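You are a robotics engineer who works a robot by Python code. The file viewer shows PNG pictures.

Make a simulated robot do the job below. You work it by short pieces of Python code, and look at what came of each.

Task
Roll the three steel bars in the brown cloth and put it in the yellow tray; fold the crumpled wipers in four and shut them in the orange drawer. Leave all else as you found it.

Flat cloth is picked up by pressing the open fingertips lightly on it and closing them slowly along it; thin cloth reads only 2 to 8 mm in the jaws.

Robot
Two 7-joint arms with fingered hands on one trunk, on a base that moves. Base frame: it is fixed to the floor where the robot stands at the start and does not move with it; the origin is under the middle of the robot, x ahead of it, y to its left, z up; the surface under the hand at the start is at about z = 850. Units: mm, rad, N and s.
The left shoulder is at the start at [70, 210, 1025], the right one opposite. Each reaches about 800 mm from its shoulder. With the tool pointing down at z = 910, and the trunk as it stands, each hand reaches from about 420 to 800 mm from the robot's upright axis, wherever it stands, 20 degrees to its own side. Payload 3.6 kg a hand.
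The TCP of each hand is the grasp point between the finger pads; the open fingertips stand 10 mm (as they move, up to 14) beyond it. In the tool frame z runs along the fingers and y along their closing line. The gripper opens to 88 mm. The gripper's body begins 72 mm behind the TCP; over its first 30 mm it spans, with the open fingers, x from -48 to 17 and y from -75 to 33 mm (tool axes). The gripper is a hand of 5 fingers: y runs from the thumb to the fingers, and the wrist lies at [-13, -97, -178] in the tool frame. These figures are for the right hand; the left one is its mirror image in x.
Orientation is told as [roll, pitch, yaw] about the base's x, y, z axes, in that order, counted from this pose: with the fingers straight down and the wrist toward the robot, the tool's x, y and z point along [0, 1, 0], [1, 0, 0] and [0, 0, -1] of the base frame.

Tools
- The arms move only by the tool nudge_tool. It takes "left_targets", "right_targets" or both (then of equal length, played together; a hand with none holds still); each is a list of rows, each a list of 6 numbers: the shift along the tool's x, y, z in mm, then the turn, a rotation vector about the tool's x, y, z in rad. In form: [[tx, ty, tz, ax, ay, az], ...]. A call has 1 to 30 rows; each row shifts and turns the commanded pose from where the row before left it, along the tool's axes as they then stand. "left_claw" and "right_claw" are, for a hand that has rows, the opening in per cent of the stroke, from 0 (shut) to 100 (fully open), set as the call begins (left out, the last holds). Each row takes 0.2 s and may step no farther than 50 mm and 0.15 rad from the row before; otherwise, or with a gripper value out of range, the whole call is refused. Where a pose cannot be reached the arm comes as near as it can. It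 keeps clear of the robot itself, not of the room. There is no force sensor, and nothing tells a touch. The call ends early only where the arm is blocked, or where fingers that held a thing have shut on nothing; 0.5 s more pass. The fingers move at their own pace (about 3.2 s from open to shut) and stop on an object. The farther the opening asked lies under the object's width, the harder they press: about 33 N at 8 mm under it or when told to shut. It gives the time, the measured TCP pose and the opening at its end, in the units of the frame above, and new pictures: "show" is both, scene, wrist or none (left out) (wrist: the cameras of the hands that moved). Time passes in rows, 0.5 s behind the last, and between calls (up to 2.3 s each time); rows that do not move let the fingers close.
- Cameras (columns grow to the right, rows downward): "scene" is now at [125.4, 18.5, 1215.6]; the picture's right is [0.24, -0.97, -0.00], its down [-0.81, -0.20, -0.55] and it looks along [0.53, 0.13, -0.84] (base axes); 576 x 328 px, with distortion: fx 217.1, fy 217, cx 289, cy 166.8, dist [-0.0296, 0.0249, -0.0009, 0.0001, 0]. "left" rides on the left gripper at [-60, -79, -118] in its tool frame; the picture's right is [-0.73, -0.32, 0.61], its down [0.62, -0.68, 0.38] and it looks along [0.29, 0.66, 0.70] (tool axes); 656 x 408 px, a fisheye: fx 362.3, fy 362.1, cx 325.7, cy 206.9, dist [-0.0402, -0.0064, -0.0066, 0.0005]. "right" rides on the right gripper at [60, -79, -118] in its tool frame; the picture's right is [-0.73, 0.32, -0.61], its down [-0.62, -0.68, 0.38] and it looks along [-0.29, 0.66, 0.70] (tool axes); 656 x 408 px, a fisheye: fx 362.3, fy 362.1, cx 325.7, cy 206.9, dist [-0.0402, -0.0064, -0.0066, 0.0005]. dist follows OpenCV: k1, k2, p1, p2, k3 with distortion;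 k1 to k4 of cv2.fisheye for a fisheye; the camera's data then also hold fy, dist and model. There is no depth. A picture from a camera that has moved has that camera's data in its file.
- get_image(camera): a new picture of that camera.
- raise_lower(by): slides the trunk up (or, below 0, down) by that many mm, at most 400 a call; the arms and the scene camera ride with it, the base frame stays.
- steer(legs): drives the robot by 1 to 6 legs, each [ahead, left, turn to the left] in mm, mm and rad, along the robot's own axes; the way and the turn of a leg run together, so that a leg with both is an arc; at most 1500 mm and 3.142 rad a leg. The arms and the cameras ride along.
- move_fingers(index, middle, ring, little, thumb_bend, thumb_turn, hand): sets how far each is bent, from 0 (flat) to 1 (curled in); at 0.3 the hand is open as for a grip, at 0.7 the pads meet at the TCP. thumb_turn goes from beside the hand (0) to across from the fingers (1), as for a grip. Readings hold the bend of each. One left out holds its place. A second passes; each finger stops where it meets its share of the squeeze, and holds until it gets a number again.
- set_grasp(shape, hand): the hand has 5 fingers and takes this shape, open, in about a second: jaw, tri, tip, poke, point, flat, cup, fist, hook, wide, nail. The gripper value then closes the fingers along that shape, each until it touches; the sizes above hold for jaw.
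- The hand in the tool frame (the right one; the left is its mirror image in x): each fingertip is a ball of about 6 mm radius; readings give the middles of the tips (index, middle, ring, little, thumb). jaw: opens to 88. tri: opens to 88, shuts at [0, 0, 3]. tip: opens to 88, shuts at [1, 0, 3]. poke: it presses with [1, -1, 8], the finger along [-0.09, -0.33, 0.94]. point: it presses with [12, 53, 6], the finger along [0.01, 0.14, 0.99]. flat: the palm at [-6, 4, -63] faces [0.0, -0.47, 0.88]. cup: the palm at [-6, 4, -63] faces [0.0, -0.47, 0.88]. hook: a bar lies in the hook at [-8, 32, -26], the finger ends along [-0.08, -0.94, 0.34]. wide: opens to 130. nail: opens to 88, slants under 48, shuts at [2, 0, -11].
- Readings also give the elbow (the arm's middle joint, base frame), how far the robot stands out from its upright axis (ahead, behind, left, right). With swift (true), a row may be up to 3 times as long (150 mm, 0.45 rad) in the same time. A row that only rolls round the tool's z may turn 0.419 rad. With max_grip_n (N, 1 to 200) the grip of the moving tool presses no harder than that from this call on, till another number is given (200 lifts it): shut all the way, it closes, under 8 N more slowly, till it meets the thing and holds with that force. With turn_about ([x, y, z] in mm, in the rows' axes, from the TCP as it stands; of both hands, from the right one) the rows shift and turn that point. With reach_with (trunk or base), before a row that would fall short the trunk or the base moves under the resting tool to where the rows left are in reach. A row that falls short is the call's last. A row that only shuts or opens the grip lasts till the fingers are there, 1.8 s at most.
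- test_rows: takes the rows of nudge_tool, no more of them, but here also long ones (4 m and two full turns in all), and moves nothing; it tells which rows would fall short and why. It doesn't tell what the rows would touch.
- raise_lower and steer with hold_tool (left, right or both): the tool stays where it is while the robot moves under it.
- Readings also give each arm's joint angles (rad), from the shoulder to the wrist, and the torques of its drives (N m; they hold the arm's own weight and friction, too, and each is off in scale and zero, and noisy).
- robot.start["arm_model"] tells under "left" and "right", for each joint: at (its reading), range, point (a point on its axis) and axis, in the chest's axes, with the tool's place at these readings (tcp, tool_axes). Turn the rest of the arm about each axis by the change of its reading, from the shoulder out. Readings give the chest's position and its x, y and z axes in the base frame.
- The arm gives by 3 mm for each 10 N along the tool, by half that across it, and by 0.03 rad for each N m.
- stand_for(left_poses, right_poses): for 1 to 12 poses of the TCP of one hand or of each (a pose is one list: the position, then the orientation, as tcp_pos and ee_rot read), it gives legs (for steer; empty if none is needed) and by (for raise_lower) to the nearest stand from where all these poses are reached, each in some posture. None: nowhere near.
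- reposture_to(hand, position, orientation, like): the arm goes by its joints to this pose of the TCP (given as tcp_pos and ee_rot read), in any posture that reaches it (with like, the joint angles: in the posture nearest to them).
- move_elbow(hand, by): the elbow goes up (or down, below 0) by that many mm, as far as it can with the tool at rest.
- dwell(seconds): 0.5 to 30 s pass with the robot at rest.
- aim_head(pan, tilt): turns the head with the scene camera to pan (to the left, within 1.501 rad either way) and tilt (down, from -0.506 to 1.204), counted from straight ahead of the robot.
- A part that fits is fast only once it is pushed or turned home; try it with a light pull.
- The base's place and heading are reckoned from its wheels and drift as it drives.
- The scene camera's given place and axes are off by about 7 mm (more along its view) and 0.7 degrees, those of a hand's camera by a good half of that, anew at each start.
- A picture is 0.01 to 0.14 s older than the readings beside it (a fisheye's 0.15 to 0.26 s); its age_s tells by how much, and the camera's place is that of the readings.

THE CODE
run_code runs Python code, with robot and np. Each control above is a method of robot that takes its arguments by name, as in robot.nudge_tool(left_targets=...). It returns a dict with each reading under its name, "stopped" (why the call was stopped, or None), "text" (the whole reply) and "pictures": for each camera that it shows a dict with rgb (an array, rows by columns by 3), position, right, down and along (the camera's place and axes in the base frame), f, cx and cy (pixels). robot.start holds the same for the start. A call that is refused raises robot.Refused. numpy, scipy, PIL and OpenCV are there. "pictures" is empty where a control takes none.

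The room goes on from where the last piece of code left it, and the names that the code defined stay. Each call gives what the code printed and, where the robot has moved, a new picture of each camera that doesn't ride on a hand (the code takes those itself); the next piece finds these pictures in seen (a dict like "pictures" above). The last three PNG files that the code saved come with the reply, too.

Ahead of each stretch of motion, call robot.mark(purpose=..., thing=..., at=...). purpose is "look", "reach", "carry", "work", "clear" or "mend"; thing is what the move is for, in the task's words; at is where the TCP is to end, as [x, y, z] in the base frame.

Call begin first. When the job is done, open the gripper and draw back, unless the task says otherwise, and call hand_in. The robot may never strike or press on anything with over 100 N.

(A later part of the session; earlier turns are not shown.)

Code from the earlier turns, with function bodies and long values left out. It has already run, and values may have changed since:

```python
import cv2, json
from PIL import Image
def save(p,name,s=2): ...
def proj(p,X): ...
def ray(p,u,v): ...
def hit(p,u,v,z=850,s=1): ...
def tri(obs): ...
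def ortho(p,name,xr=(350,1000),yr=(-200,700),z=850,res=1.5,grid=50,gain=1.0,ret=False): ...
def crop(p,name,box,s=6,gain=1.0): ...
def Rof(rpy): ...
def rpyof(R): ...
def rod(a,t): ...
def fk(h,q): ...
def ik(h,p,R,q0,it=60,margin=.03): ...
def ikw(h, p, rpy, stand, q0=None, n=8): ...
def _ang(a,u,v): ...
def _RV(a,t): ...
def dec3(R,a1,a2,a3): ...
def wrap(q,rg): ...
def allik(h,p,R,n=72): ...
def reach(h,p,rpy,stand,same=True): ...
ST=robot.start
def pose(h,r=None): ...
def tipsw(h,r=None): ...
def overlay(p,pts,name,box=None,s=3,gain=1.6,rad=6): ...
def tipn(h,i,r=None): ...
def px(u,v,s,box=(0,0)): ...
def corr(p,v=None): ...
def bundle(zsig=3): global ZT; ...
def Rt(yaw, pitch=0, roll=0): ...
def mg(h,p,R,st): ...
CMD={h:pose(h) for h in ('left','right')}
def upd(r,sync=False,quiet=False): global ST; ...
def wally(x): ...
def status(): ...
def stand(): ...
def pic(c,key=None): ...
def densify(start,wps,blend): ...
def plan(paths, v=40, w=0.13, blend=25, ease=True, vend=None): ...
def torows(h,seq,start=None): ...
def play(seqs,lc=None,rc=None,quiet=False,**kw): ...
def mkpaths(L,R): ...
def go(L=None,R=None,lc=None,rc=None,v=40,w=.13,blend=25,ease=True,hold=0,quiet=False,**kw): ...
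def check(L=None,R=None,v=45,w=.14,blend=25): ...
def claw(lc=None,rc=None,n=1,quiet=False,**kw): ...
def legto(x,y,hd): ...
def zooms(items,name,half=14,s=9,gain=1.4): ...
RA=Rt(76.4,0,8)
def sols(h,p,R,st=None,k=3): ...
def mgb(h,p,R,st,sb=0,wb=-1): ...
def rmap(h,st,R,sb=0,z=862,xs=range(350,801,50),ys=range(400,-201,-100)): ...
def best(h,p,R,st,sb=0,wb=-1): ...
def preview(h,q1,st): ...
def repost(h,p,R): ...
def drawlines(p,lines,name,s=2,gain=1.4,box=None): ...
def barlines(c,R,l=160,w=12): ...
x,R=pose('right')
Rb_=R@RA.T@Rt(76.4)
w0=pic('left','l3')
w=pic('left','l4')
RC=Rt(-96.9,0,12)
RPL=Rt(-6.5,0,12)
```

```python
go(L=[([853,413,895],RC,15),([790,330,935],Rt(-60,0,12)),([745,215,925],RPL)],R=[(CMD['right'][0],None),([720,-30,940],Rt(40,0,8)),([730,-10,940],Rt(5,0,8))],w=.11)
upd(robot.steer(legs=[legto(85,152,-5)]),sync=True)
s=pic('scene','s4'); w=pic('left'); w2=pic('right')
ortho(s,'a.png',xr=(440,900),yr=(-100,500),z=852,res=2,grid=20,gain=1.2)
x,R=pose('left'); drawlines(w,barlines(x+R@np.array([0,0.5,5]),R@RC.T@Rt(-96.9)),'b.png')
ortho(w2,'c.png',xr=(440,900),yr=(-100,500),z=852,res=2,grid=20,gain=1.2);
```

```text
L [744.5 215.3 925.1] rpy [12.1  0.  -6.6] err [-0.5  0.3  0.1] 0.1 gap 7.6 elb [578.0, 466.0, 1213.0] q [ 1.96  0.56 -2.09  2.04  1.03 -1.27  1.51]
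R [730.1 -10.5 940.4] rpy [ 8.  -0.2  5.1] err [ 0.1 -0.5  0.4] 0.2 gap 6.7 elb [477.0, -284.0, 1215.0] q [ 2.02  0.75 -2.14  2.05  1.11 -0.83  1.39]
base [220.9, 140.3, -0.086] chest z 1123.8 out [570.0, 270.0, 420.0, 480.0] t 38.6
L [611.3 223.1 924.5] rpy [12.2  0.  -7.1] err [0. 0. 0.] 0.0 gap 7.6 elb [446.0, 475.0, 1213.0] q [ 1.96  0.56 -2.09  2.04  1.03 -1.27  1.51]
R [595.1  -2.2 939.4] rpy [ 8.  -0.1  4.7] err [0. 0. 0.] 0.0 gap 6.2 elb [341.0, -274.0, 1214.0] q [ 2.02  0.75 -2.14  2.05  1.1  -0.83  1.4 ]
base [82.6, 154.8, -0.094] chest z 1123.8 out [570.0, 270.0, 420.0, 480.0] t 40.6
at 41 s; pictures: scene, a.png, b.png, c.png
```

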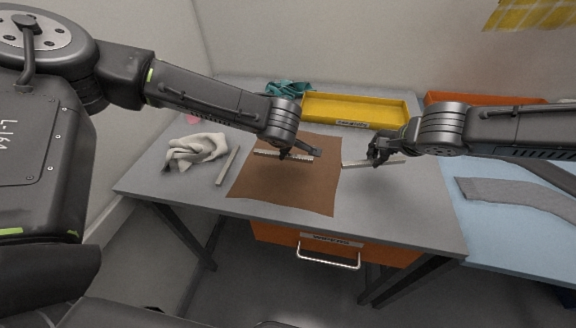

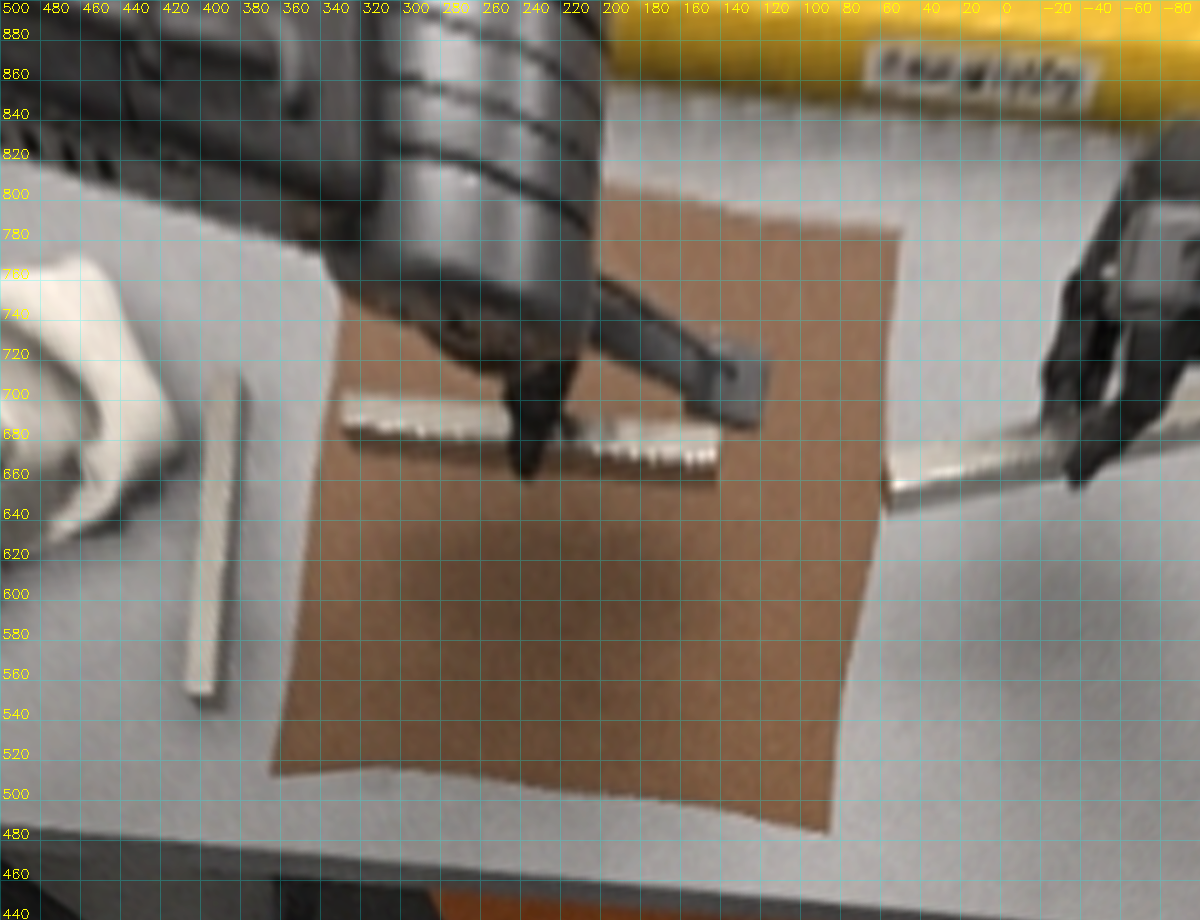

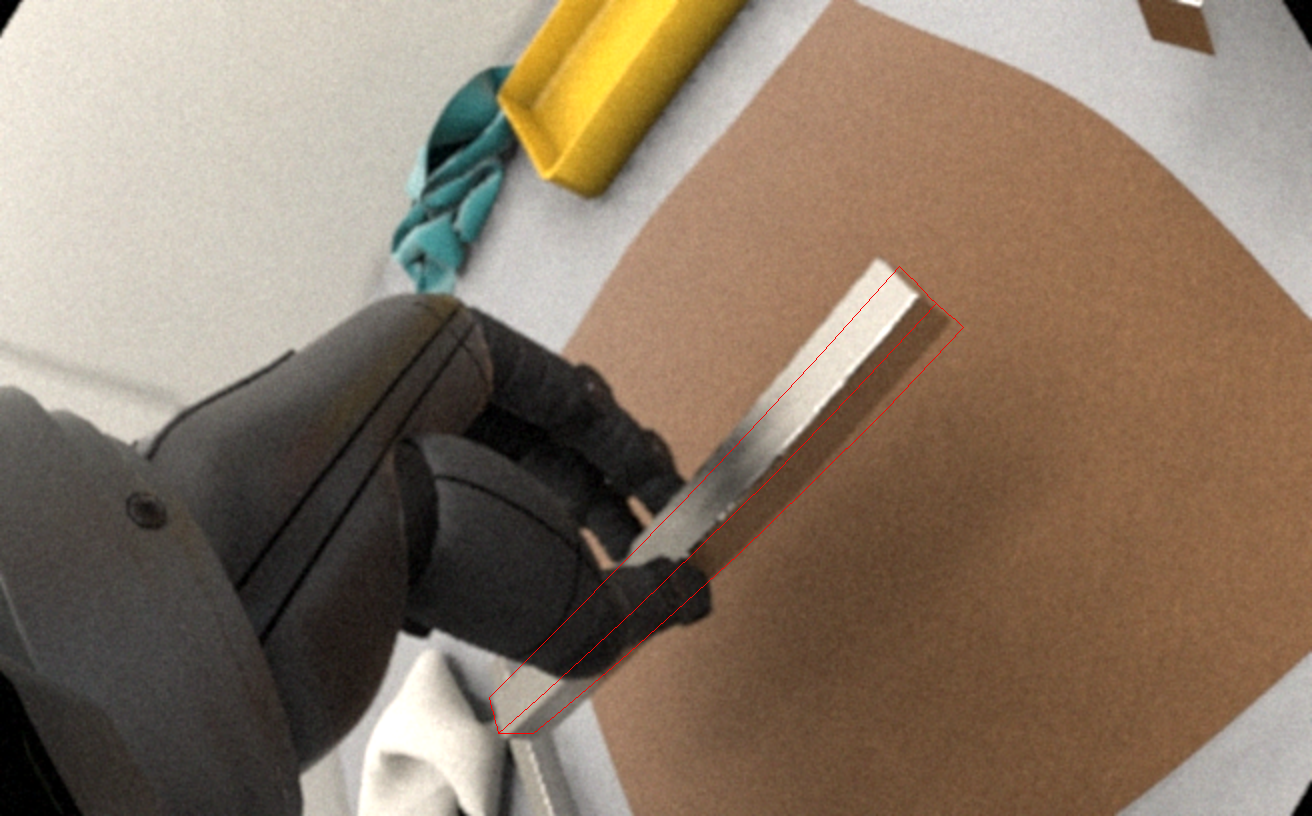

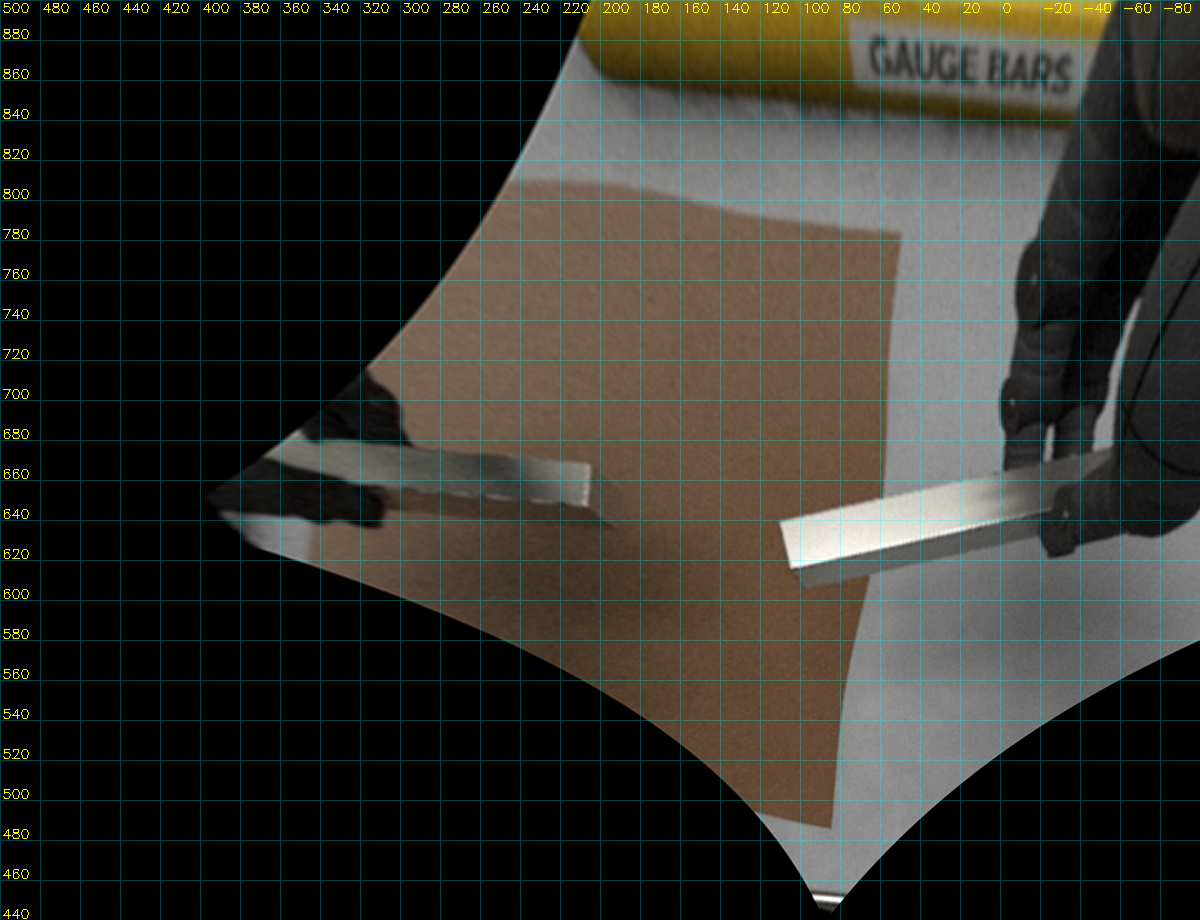

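```python
def cl(s,t=0,z=865): return np.array([505+.9936*s+.113*t,226-.113*s+.9936*t,z])
RPL=Rt(-8,0,12)
robot.mark(purpose="carry", thing="steel bar onto the brown cloth", at=list(cl(122,0,864)))
go(L=[(cl(122,0,877),RPL,25),(cl(122,0,863.5),RPL,6)],blend=0)
print(ST['left_fingertips'])
```

```text
L [625.4 212.4 864.2] rpy [11.8  0.1 -7.9] err [-0.8  0.2  0.7] 0.2 gap 7.4 elb [462.0, 456.0, 1177.0] q [ 1.82  0.5  -2.13  1.93  0.9  -1.2   1.56]
R [594.2  -2.3 940.1] rpy [ 8.  -0.2  4.7] err [-0.9 -0.1  0.7] 0.1 gap 6.4 elb [340.0, -274.0, 1214.0] q [ 2.02  0.75 -2.14  2.05  1.11 -0.83  1.39]
base [82.6, 154.8, -0.094] chest z 1123.1 out [570.0, 270.0, 410.0, 480.0] t 42.4
[[-5.6, 10.7, 3.1], [7.6, 3.5, 0.0], [20.3, -4.1, -54.9], [31.5, -4.9, -59.7], [-10.3, -9.2, 2.0]]
at 42 s; pictures: scene
```

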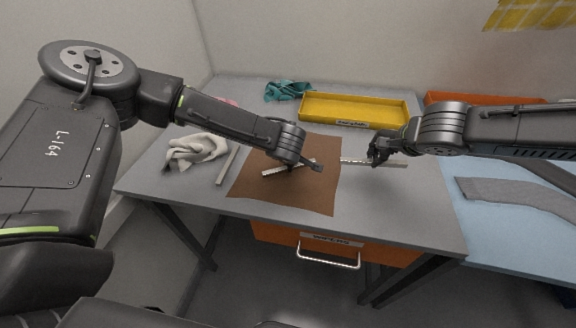

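```python
w=pic('left'); w2=pic('right'); s=pic('scene')
save(w,'a.png',2); ortho(w2,'b.png',xr=(500,740),yr=(80,360),z=864,res=3.5,grid=20,gain=1.5); ortho(w,'c.png',xr=(500,740),yr=(80,360),z=864,res=3.5,grid=20,gain=1.5);
print(ST['left_bend'])
```

```text
[0.66, 0.72, 1.0, 1.0, 0.66, 0.96]
at 42 s; pictures: a.png, b.png, c.png
```

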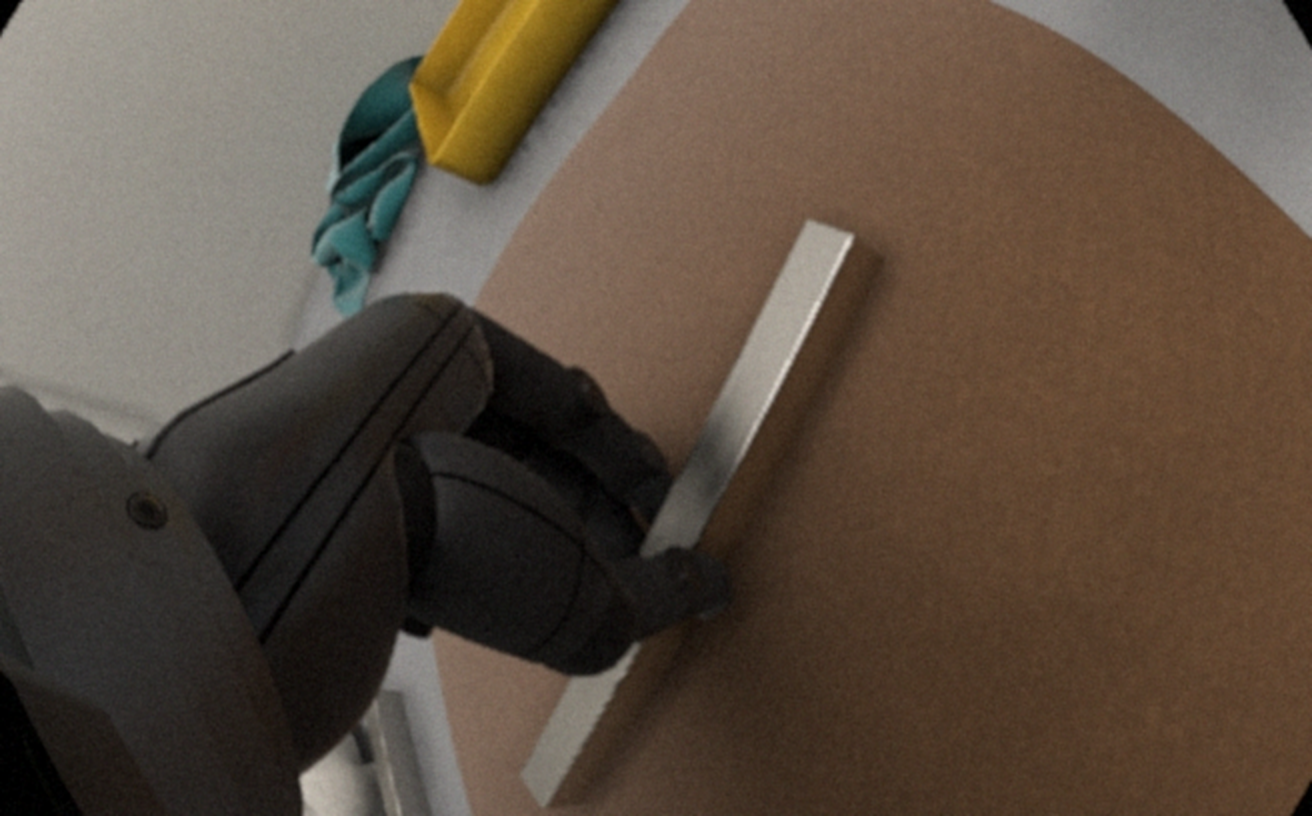

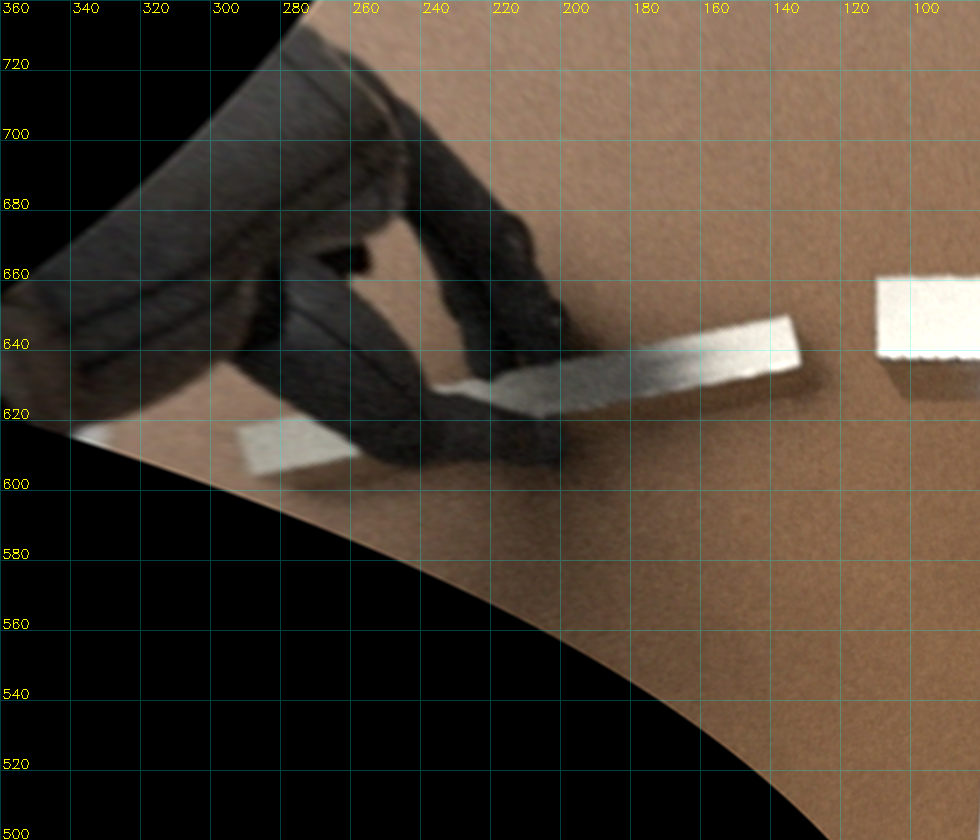

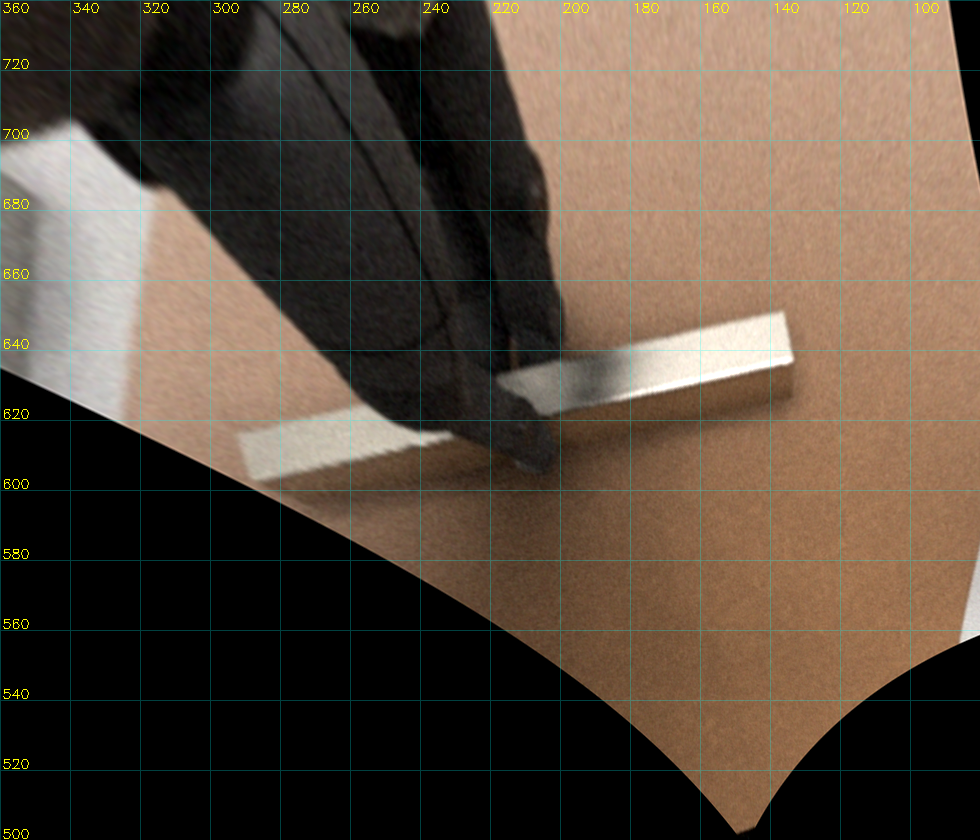

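```python
robot.mark(purpose="mend", thing="steel bar on the brown cloth", at=list(cl(121,0,864)))
Rn=Rt(-26.5,0,12)
go(L=[(cl(121.5,0,870),Rt(-11,0,12),6),(cl(121,0,870),Rt(-24,0,12),6),(cl(121,0,863.5),Rn,6)],blend=3,w=.08,lc=0,max_grip_n=15)
print(ST['left_fingertips'])
w=pic('left'); ortho(w,'c.png',xr=(540,720),yr=(80,360),z=864,res=3.5,grid=20,gain=1.5);
```

```text
L [624.7 212.6 864.2] rpy [ 11.9  -0.2 -26.3] err [-0.5  0.3  0.7] 0.3 gap 8.5 elb [451.0, 483.0, 1180.0] q [ 1.84  0.59 -2.17  1.98  0.81 -0.97  1.31]
R [594.4  -2.2 939.9] rpy [ 8.  -0.1  4.8] err [-0.7  0.   0.5] 0.1 gap 6.4 elb [341.0, -274.0, 1215.0] q [ 2.02  0.75 -2.14  2.05  1.1  -0.83  1.4 ]
base [82.7, 154.8, -0.094] chest z 1124.8 out [580.0, 270.0, 440.0, 480.0] t 44.4
[[-6.3, 9.3, 1.4], [7.4, 9.5, 1.7], [20.3, -4.1, -54.9], [31.5, -4.9, -59.7], [0.9, -11.6, 2.8]]
at 44 s; pictures: scene, c.png
```

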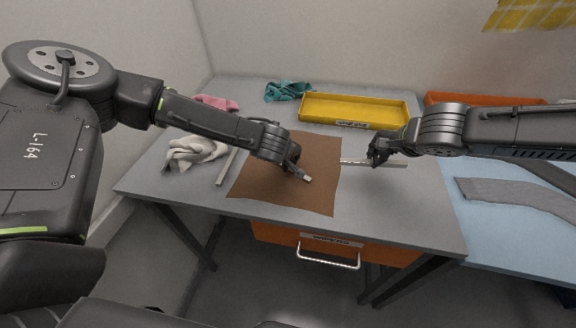

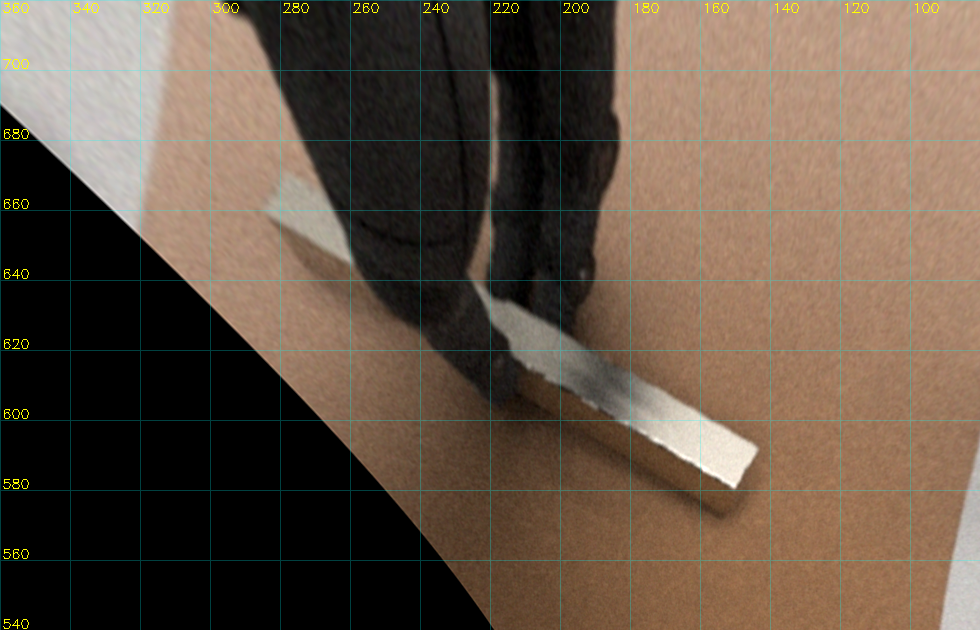

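```python
Rn=Rt(-3,0,12)
go(L=[(cl(121.5,0,870),Rt(-23,0,12),6),(cl(122,-2,870),Rt(-6,0,12),6),(cl(122,-2,863.5),Rn,6)],blend=3,w=.09)
print(ST['left_fingertips'])
w=pic('left'); ortho(w,'c.png',xr=(540,720),yr=(80,360),z=864,res=3.5,grid=20,gain=1.5);
```

```text
L [625.1 210.1 864.2] rpy [12.  0. -3.] err [-0.9 -0.1  0.7] 0.0 gap 9.2 elb [466.0, 446.0, 1174.0] q [ 1.79  0.47 -2.11  1.91  0.92 -1.27  1.62]
R [594.3  -2.3 940. ] rpy [ 8.  -0.1  4.8] err [-0.8 -0.1  0.6] 0.1 gap 6.2 elb [341.0, -274.0, 1215.0] q [ 2.02  0.75 -2.14  2.05  1.1  -0.83  1.4 ]
base [82.7, 154.8, -0.094] chest z 1125.1 out [580.0, 270.0, 400.0, 480.0] t 46.3
[[-7.2, 10.4, 2.9], [6.8, 9.1, 1.4], [20.3, -4.1, -54.9], [31.5, -4.9, -59.7], [-0.7, -11.5, 3.2]]
at 46 s; pictures: scene, c.png
```

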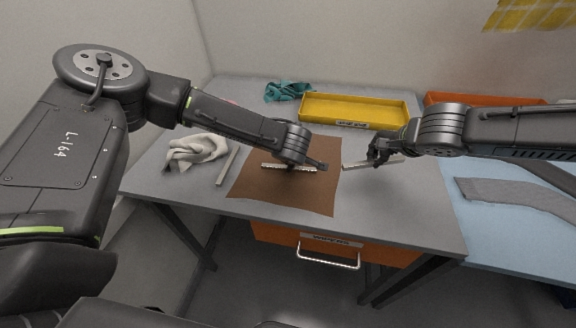

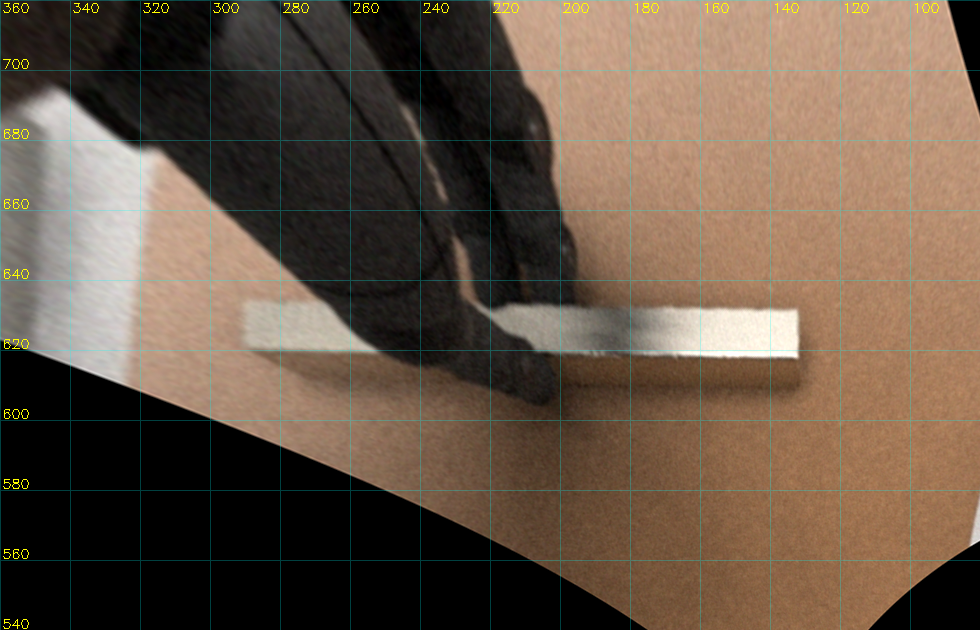

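```python
robot.mark(purpose="clear", thing="steel bar on the brown cloth", at=list(cl(122,0,890)))
claw(lc=34,quiet=True)
RB=Rt(-93.7)
RPR=Rt(-6.5,0,8)
Lp=[(cl(122,0,895),None,20),([625,330,915],Rt(-45,0,6)),([624,388,900],RB)]
Rp=[(CMD['right'][0],None),([585,80,925],Rt(0,0,8)),(cl(62,0,885),RPR)]
check(L=Lp,R=Rp)
robot.mark(purpose="carry", thing="steel bar onto the brown cloth", at=list(cl(62,0,885)))
go(L=Lp,R=Rp,rc=0,max_grip_n=15)
print(ST['right_fingertips'])
w=pic('left'); w2=pic('right')
ortho(w,'a.png',xr=(520,730),yr=(300,470),z=863,res=4,grid=10,gain=1.3); 
x,R=pose('right'); drawlines(w2,barlines(x+R@np.array([0,-1.5,4.2]),R@RA.T@Rt(76.4)),'b.png')
```

```text
every row is in reach
left fingertips at the last pose, as now bent (base frame): [[615.0, 366.0, 897.0], [629.0, 365.0, 897.0], [644.0, 392.0, 947.0], [653.0, 393.0, 953.0], [625.0, 412.0, 897.0]]
right fingertips at the last pose, as now bent (base frame): [[575.0, 227.0, 884.0], [573.0, 212.0, 883.0], [558.0, 192.0, 937.0], [556.0, 181.0, 940.0], [554.0, 223.0, 884.0]]
L [623.6 389.1 900.4] rpy [  0.1  -0.2 -93.7] err [-0.4  1.1  0.4] 0.2 gap 34.0 elb [373.0, 593.0, 1135.0] q [ 1.69  1.06 -1.88  1.47  2.29 -1.15 -1.35]
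R [566.1 219.2 884.7] rpy [ 7.9 -0.1 -6.3] err [-0.5  0.2 -0.3] 0.2 gap 8.1 elb [438.0, -74.0, 1180.0] q [ 1.79  0.04 -1.98  1.8   0.99 -1.2   2.04]
base [82.7, 154.8, -0.094] chest z 1123.3 out [570.0, 270.0, 530.0, 270.0] t 52.9
[[6.8, 9.4, 2.2], [-6.4, 9.5, 1.8], [-21.1, -4.0, -54.0], [-30.6, -4.4, -59.4], [0.7, -11.7, 2.9]]
at 53 s; pictures: scene, a.png, b.png
```

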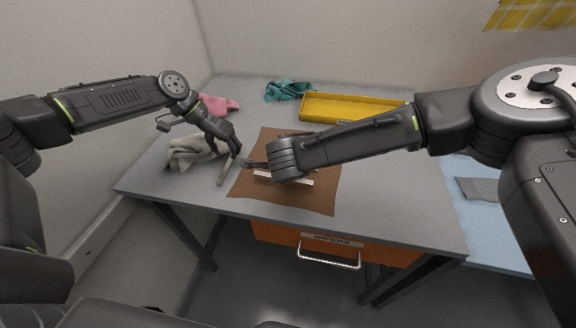

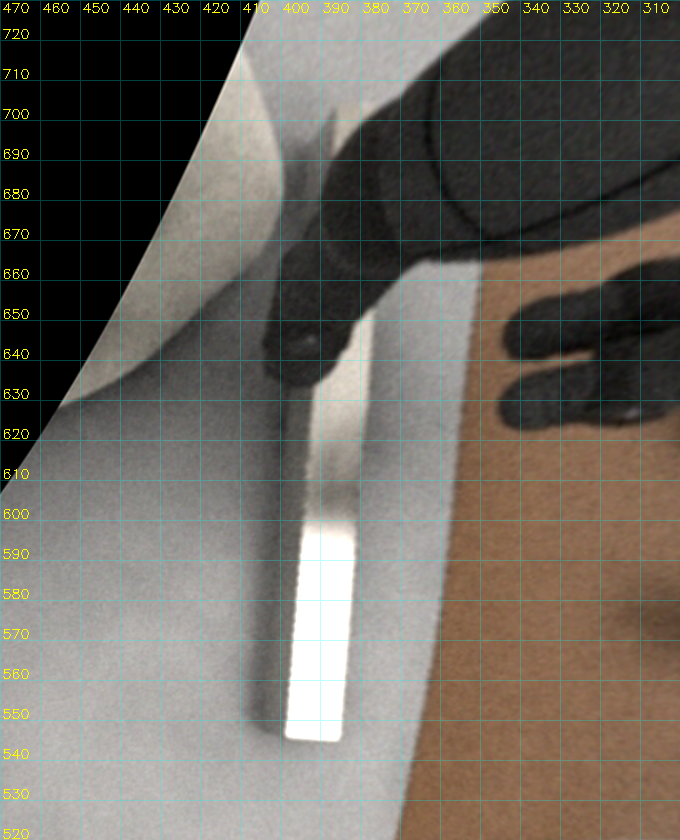

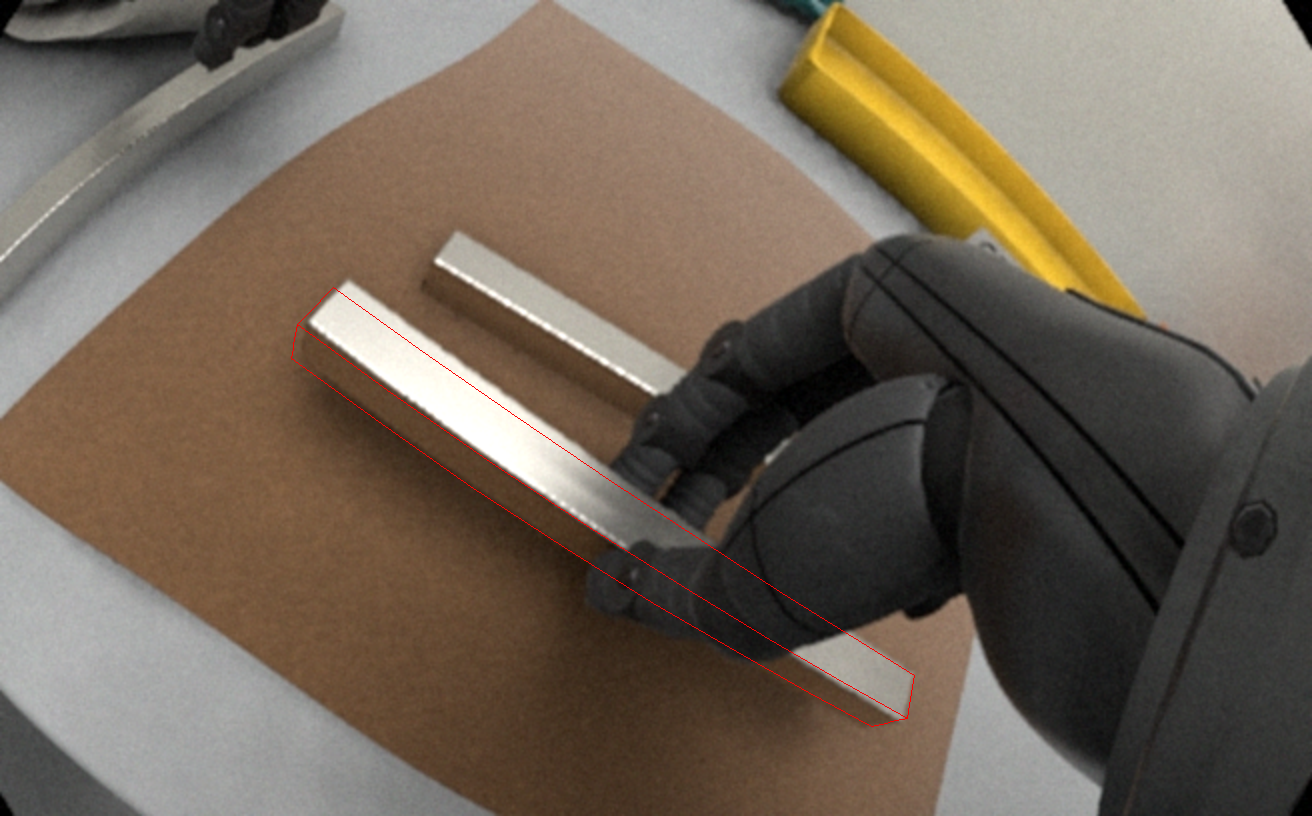

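```python
RB=Rt(-94.5)
robot.mark(purpose="carry", thing="steel bar onto the brown cloth", at=list(cl(61,-1,862)))
go(L=[([624.5,385,874],RB,18),([624.5,385,861.5],RB,6)],R=[(cl(61,-1,872),RPR,18),(cl(61,-1,862),RPR,6)],blend=0)
claw(lc=0,rc=32,max_grip_n=15)
print(ST['left_fingertips'])
```

```text
L [624.2 385.6 861.4] rpy [ -0.1  -0.3 -94.6] err [-0.3  0.6 -0.1] 0.3 gap 34.0 elb [381.0, 586.0, 1123.0] q [ 1.62  1.02 -1.92  1.44  2.32 -1.09 -1.43]
R [565.  218.3 862.5] rpy [ 7.9 -0.1 -6.3] err [-0.5  0.2  0.5] 0.2 gap 8.5 elb [441.0, -72.0, 1165.0] q [ 1.75  0.03 -2.01  1.79  0.94 -1.19  2.07]
base [82.7, 154.8, -0.094] chest z 1123.0 out [570.0, 270.0, 530.0, 270.0] t 54.4
L [623.7 385.7 861.4] rpy [ -0.1  -0.3 -94.6] err [-0.8  0.7 -0.1] 0.3 gap 8.5 elb [381.0, 586.0, 1123.0] q [ 1.62  1.02 -1.92  1.44  2.32 -1.09 -1.43]
R [565.  218.  861.9] rpy [ 7.9 -0.1 -6.3] err [-0.5 -0.1 -0.1] 0.2 gap 33.4 elb [441.0, -72.0, 1164.0] q [ 1.74  0.03 -2.01  1.78  0.94 -1.19  2.07]
base [82.6, 154.8, -0.094] chest z 1123.0 out [570.0, 270.0, 530.0, 270.0] t 56.7
[[-6.9, 7.3, 3.0], [7.9, 7.7, 2.5], [21.3, -4.8, -51.7], [30.7, -5.9, -55.8], [-0.6, -13.1, 2.6]]
at 57 s; pictures: scene
```

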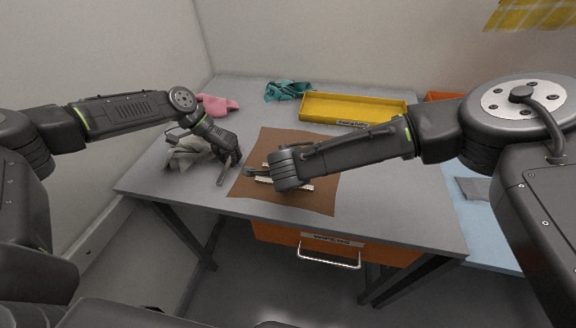

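```python
robot.mark(purpose="carry", thing="last steel bar onto the brown cloth", at=list(cl(94,0,888)))
Lp=[([624.5,385,893],None,16),([615,330,905],Rt(-50)),(cl(94,0,890),Rt(-5))]
Rp=[(cl(61,-1,895),None,16),([555,110,925],Rt(-3,0,4)),([545,45,925],Rt(0))]
check(L=Lp,R=Rp)
go(L=Lp,R=Rp,w=.11)
w=pic('left'); w2=pic('right'); s=pic('scene')
ortho(w2,'a.png',xr=(480,720),yr=(60,380),z=865,res=3.5,grid=20,gain=1.5);
x,R=pose('left'); drawlines(w,barlines(x+R@np.array([0,-2.7,3.5]),R,w=13.5),'b.png')
ortho(w,'c.png',xr=(480,720),yr=(60,380),z=865,res=3.5,grid=20,gain=1.5);
```

```text
every row is in reach
left fingertips at the last pose, as now bent (base frame): [[605.0, 208.0, 887.0], [606.0, 223.0, 887.0], [594.0, 237.0, 941.0], [594.0, 246.0, 946.0], [585.0, 217.0, 888.0]]
right fingertips at the last pose, as now bent (base frame): [[566.0, 52.0, 922.0], [566.0, 38.0, 922.0], [538.0, 24.0, 972.0], [538.0, 15.0, 977.0], [521.0, 45.0, 923.0]]
L [597.8 214.7 890.4] rpy [-0.1  0.  -5.1] err [-0.6 -0.7  0.4] 0.2 gap 8.3 elb [442.0, 504.0, 1172.0] q [ 1.81  0.68 -2.03  2.09  0.88 -1.17  1.65]
R [544.7  44.7 925.2] rpy [ 0.2 -0.2  0. ] err [-0.3 -0.3  0.2] 0.3 gap 33.4 elb [376.0, -226.0, 1225.0] q [ 2.    0.56 -2.1   2.2   0.99 -1.13  1.74]
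base [82.6, 154.8, -0.094] chest z 1123.6 out [550.0, 270.0, 460.0, 420.0] t 61.0
at 61 s; pictures: scene, a.png, b.png, c.png
```

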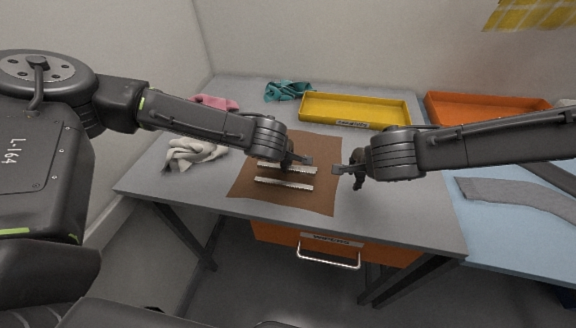

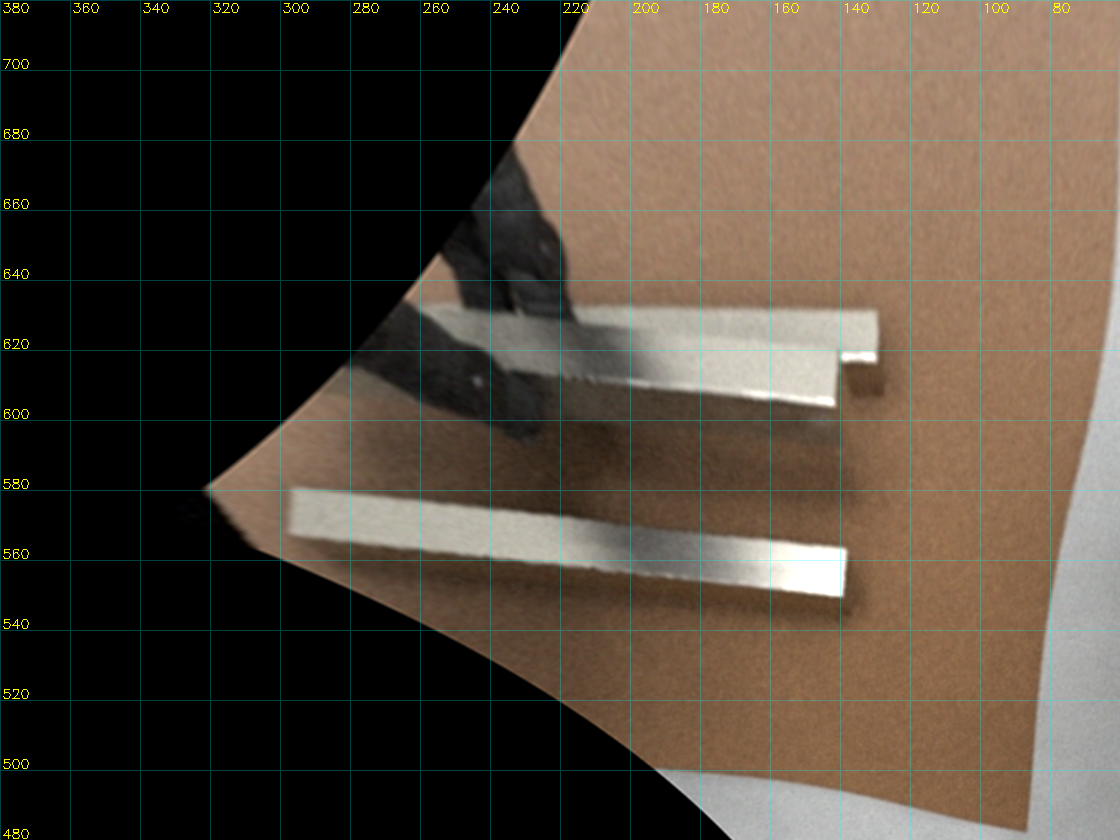

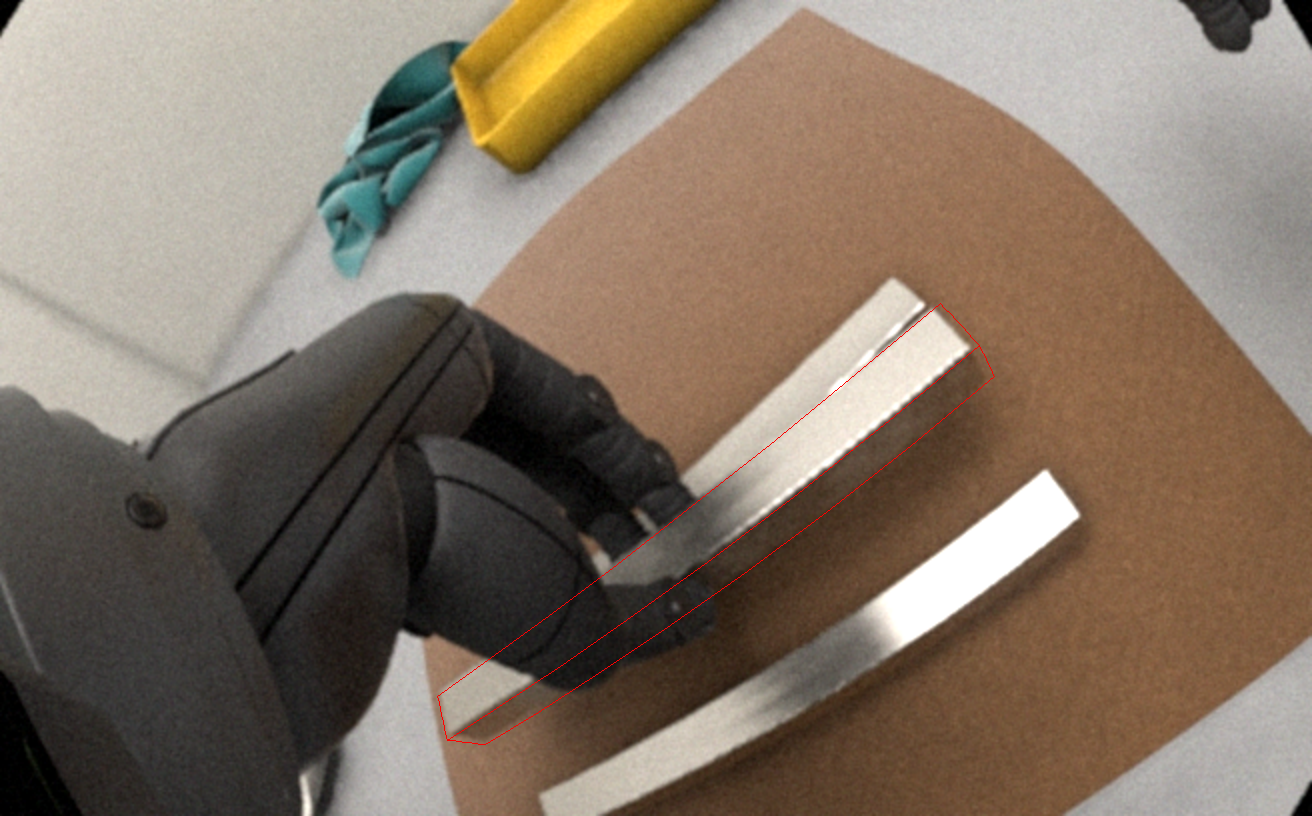

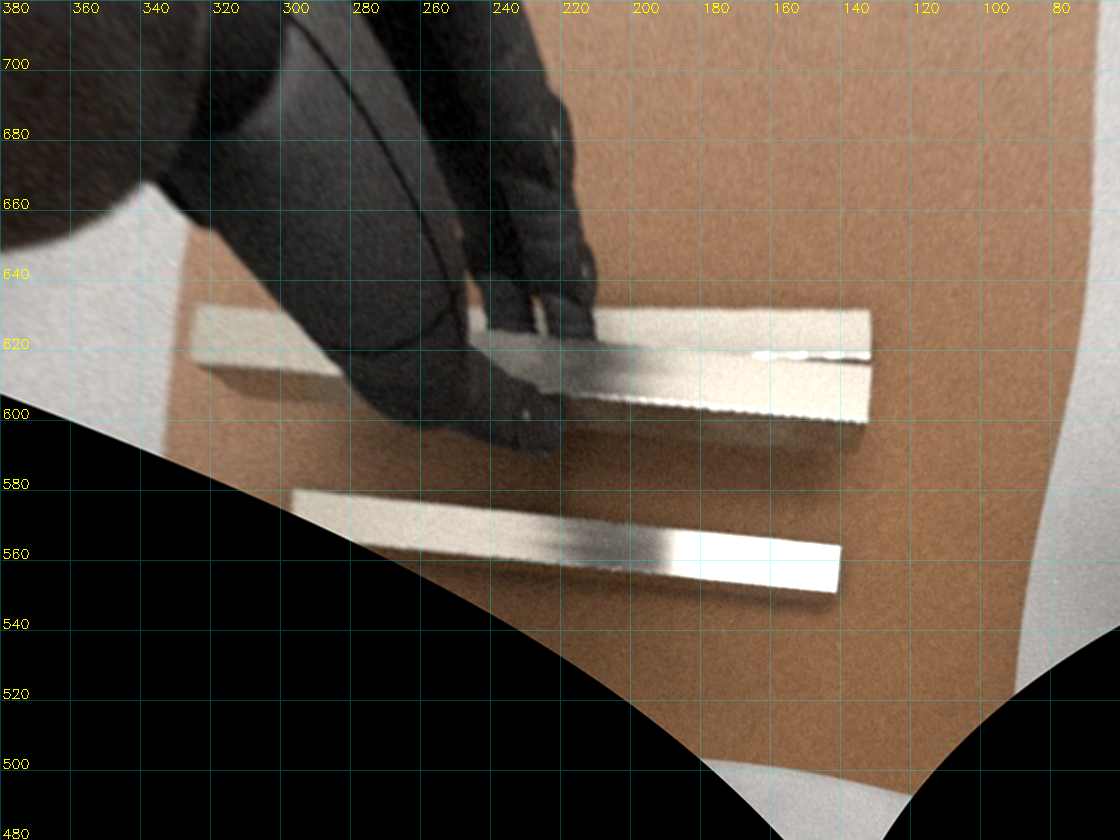

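```python
Rg=Rt(-6)
go(L=[([597.5,215,875],Rg,15),([597.5,215,862.5],Rg,6)],blend=0)
claw(lc=23,quiet=True)
robot.mark(purpose="work", thing="three steel bars together on the cloth", at=[596,215,863])
go(L=[([597,215,882],Rg,10)],quiet=True)
go(L=[([596,215,882],Rg)],lc=88,hold=8,quiet=True)
print(ST['left_finger_gap'],ST['left_fingertips'])
w=pic('left'); ortho(w,'a.png',xr=(520,680),yr=(100,340),z=865,res=4,grid=20,gain=1.5);
```

```text
L [596.4 214.1 866.8] rpy [ 0.  -0.4 -6.2] err [-1.1 -0.9  4.3] 0.4 gap 8.3 elb [445.0, 503.0, 1156.0] q [ 1.75  0.67 -2.05  2.08  0.8  -1.15  1.66]
R [543.6  43.9 925.4] rpy [ 0.2 -0.2  0. ] err [-1.4 -1.1  0.4] 0.3 gap 33.4 elb [376.0, -226.0, 1225.0] q [ 2.    0.56 -2.1   2.2   0.99 -1.13  1.74]
base [82.6, 154.8, -0.094] chest z 1123.8 out [540.0, 270.0, 450.0, 420.0] t 62.5
82.8 [[-7.9, 48.3, 1.6], [7.2, 49.6, 3.9], [20.7, -6.3, -47.6], [31.7, -6.7, -51.7], [0.3, -49.6, 1.7]]
at 67 s; pictures: scene, a.png
```

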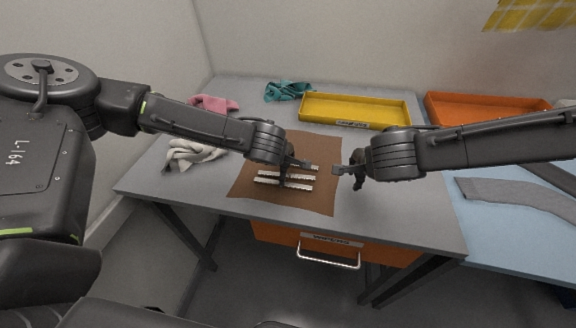

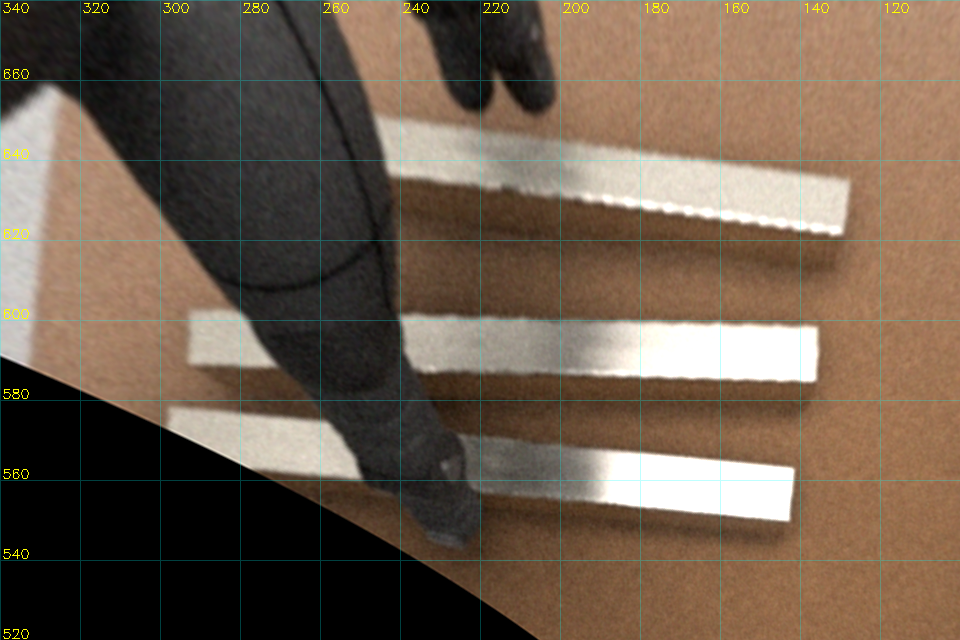

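```python
go(L=[([609,213,884],Rt(-6,-6),14),([609,213,870.5],Rt(-6,-9),10),([596.5,214.5,870],Rt(-6,-8),6),([596,214.5,862.5],Rt(-6,0),5)],blend=4,w=.07)
print(tipsw('left').round(1))
w=pic('left'); ortho(w,'a.png',xr=(520,680),yr=(100,340),z=865,res=4,grid=20,gain=1.5);
```

```text
L [595.7 215.  862.6] rpy [-0.1  0.1 -6.2] err [-0.3  0.5  0.1] 0.2 gap 80.5 elb [445.0, 502.0, 1158.0] q [ 1.76  0.67 -2.07  2.08  0.8  -1.13  1.68]
R [544.2  44.2 925.2] rpy [ 0.2 -0.2  0. ] err [-0.8 -0.8  0.2] 0.3 gap 33.4 elb [376.0, -227.0, 1225.0] q [ 2.    0.56 -2.1   2.21  0.99 -1.13  1.74]
base [82.7, 154.8, -0.094] chest z 1123.9 out [570.0, 270.0, 450.0, 420.0] t 70.5
[[642.9 201.9 860.9]
 [645.8 216.8 858.6]
 [591.8 236.3 910.2]
 [592.6 247.3 914.2]
 [546.4 220.6 861. ]]
at 71 s; pictures: scene, a.png
```

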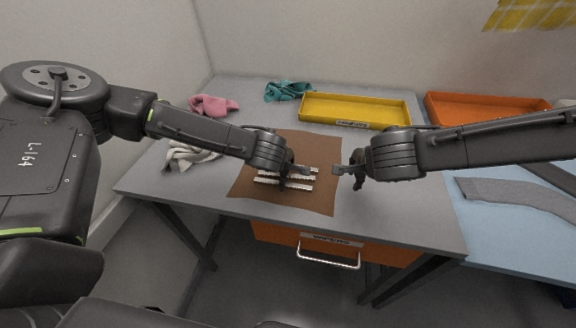

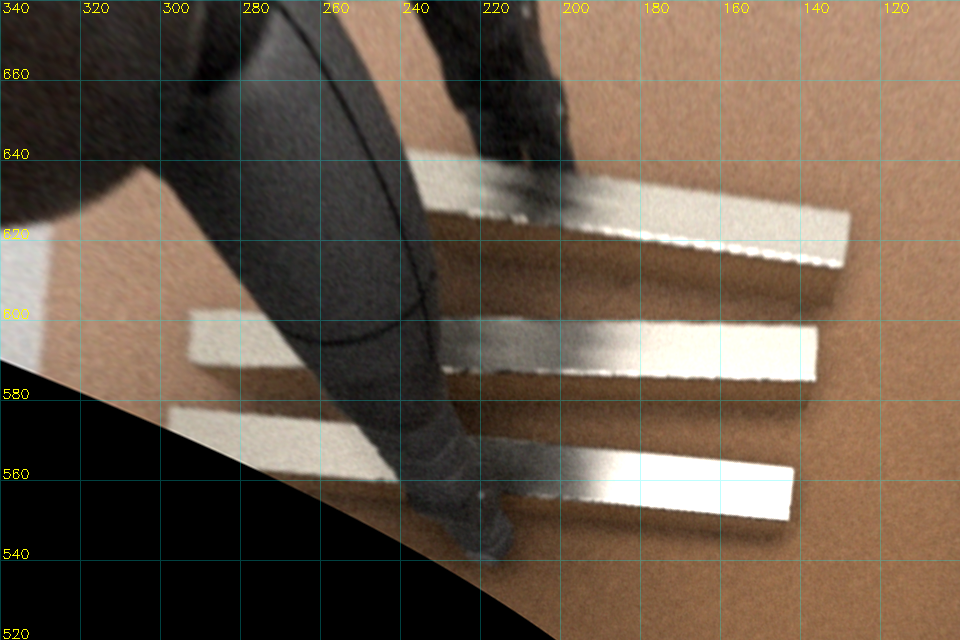

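```python
claw(lc=30,max_grip_n=12)
print(ST['left_fingertips'])
w=pic('left'); ortho(w,'a.png',xr=(480,700),yr=(60,380),z=865,res=3.5,grid=20,gain=1.5);
w2=pic('right'); save(w2,'b.png',2)
```

```text
L [595.1 215.  862.1] rpy [-0.1  0.  -6.2] err [-0.9  0.5 -0.4] 0.2 gap 35.2 elb [445.0, 502.0, 1158.0] q [ 1.76  0.67 -2.07  2.08  0.8  -1.14  1.68]
R [544.3  44.2 925.2] rpy [ 0.2 -0.2  0. ] err [-0.7 -0.8  0.2] 0.3 gap 33.4 elb [376.0, -227.0, 1225.0] q [ 2.    0.56 -2.1   2.21  0.99 -1.13  1.74]
base [82.7, 154.8, -0.094] chest z 1123.9 out [550.0, 270.0, 450.0, 420.0] t 77.9
[[-7.2, 22.2, 2.8], [6.9, 21.4, 3.1], [21.6, -3.6, -55.0], [30.8, -3.4, -60.0], [0.5, -27.7, 3.0]]
at 78 s; pictures: scene, a.png, b.png
```

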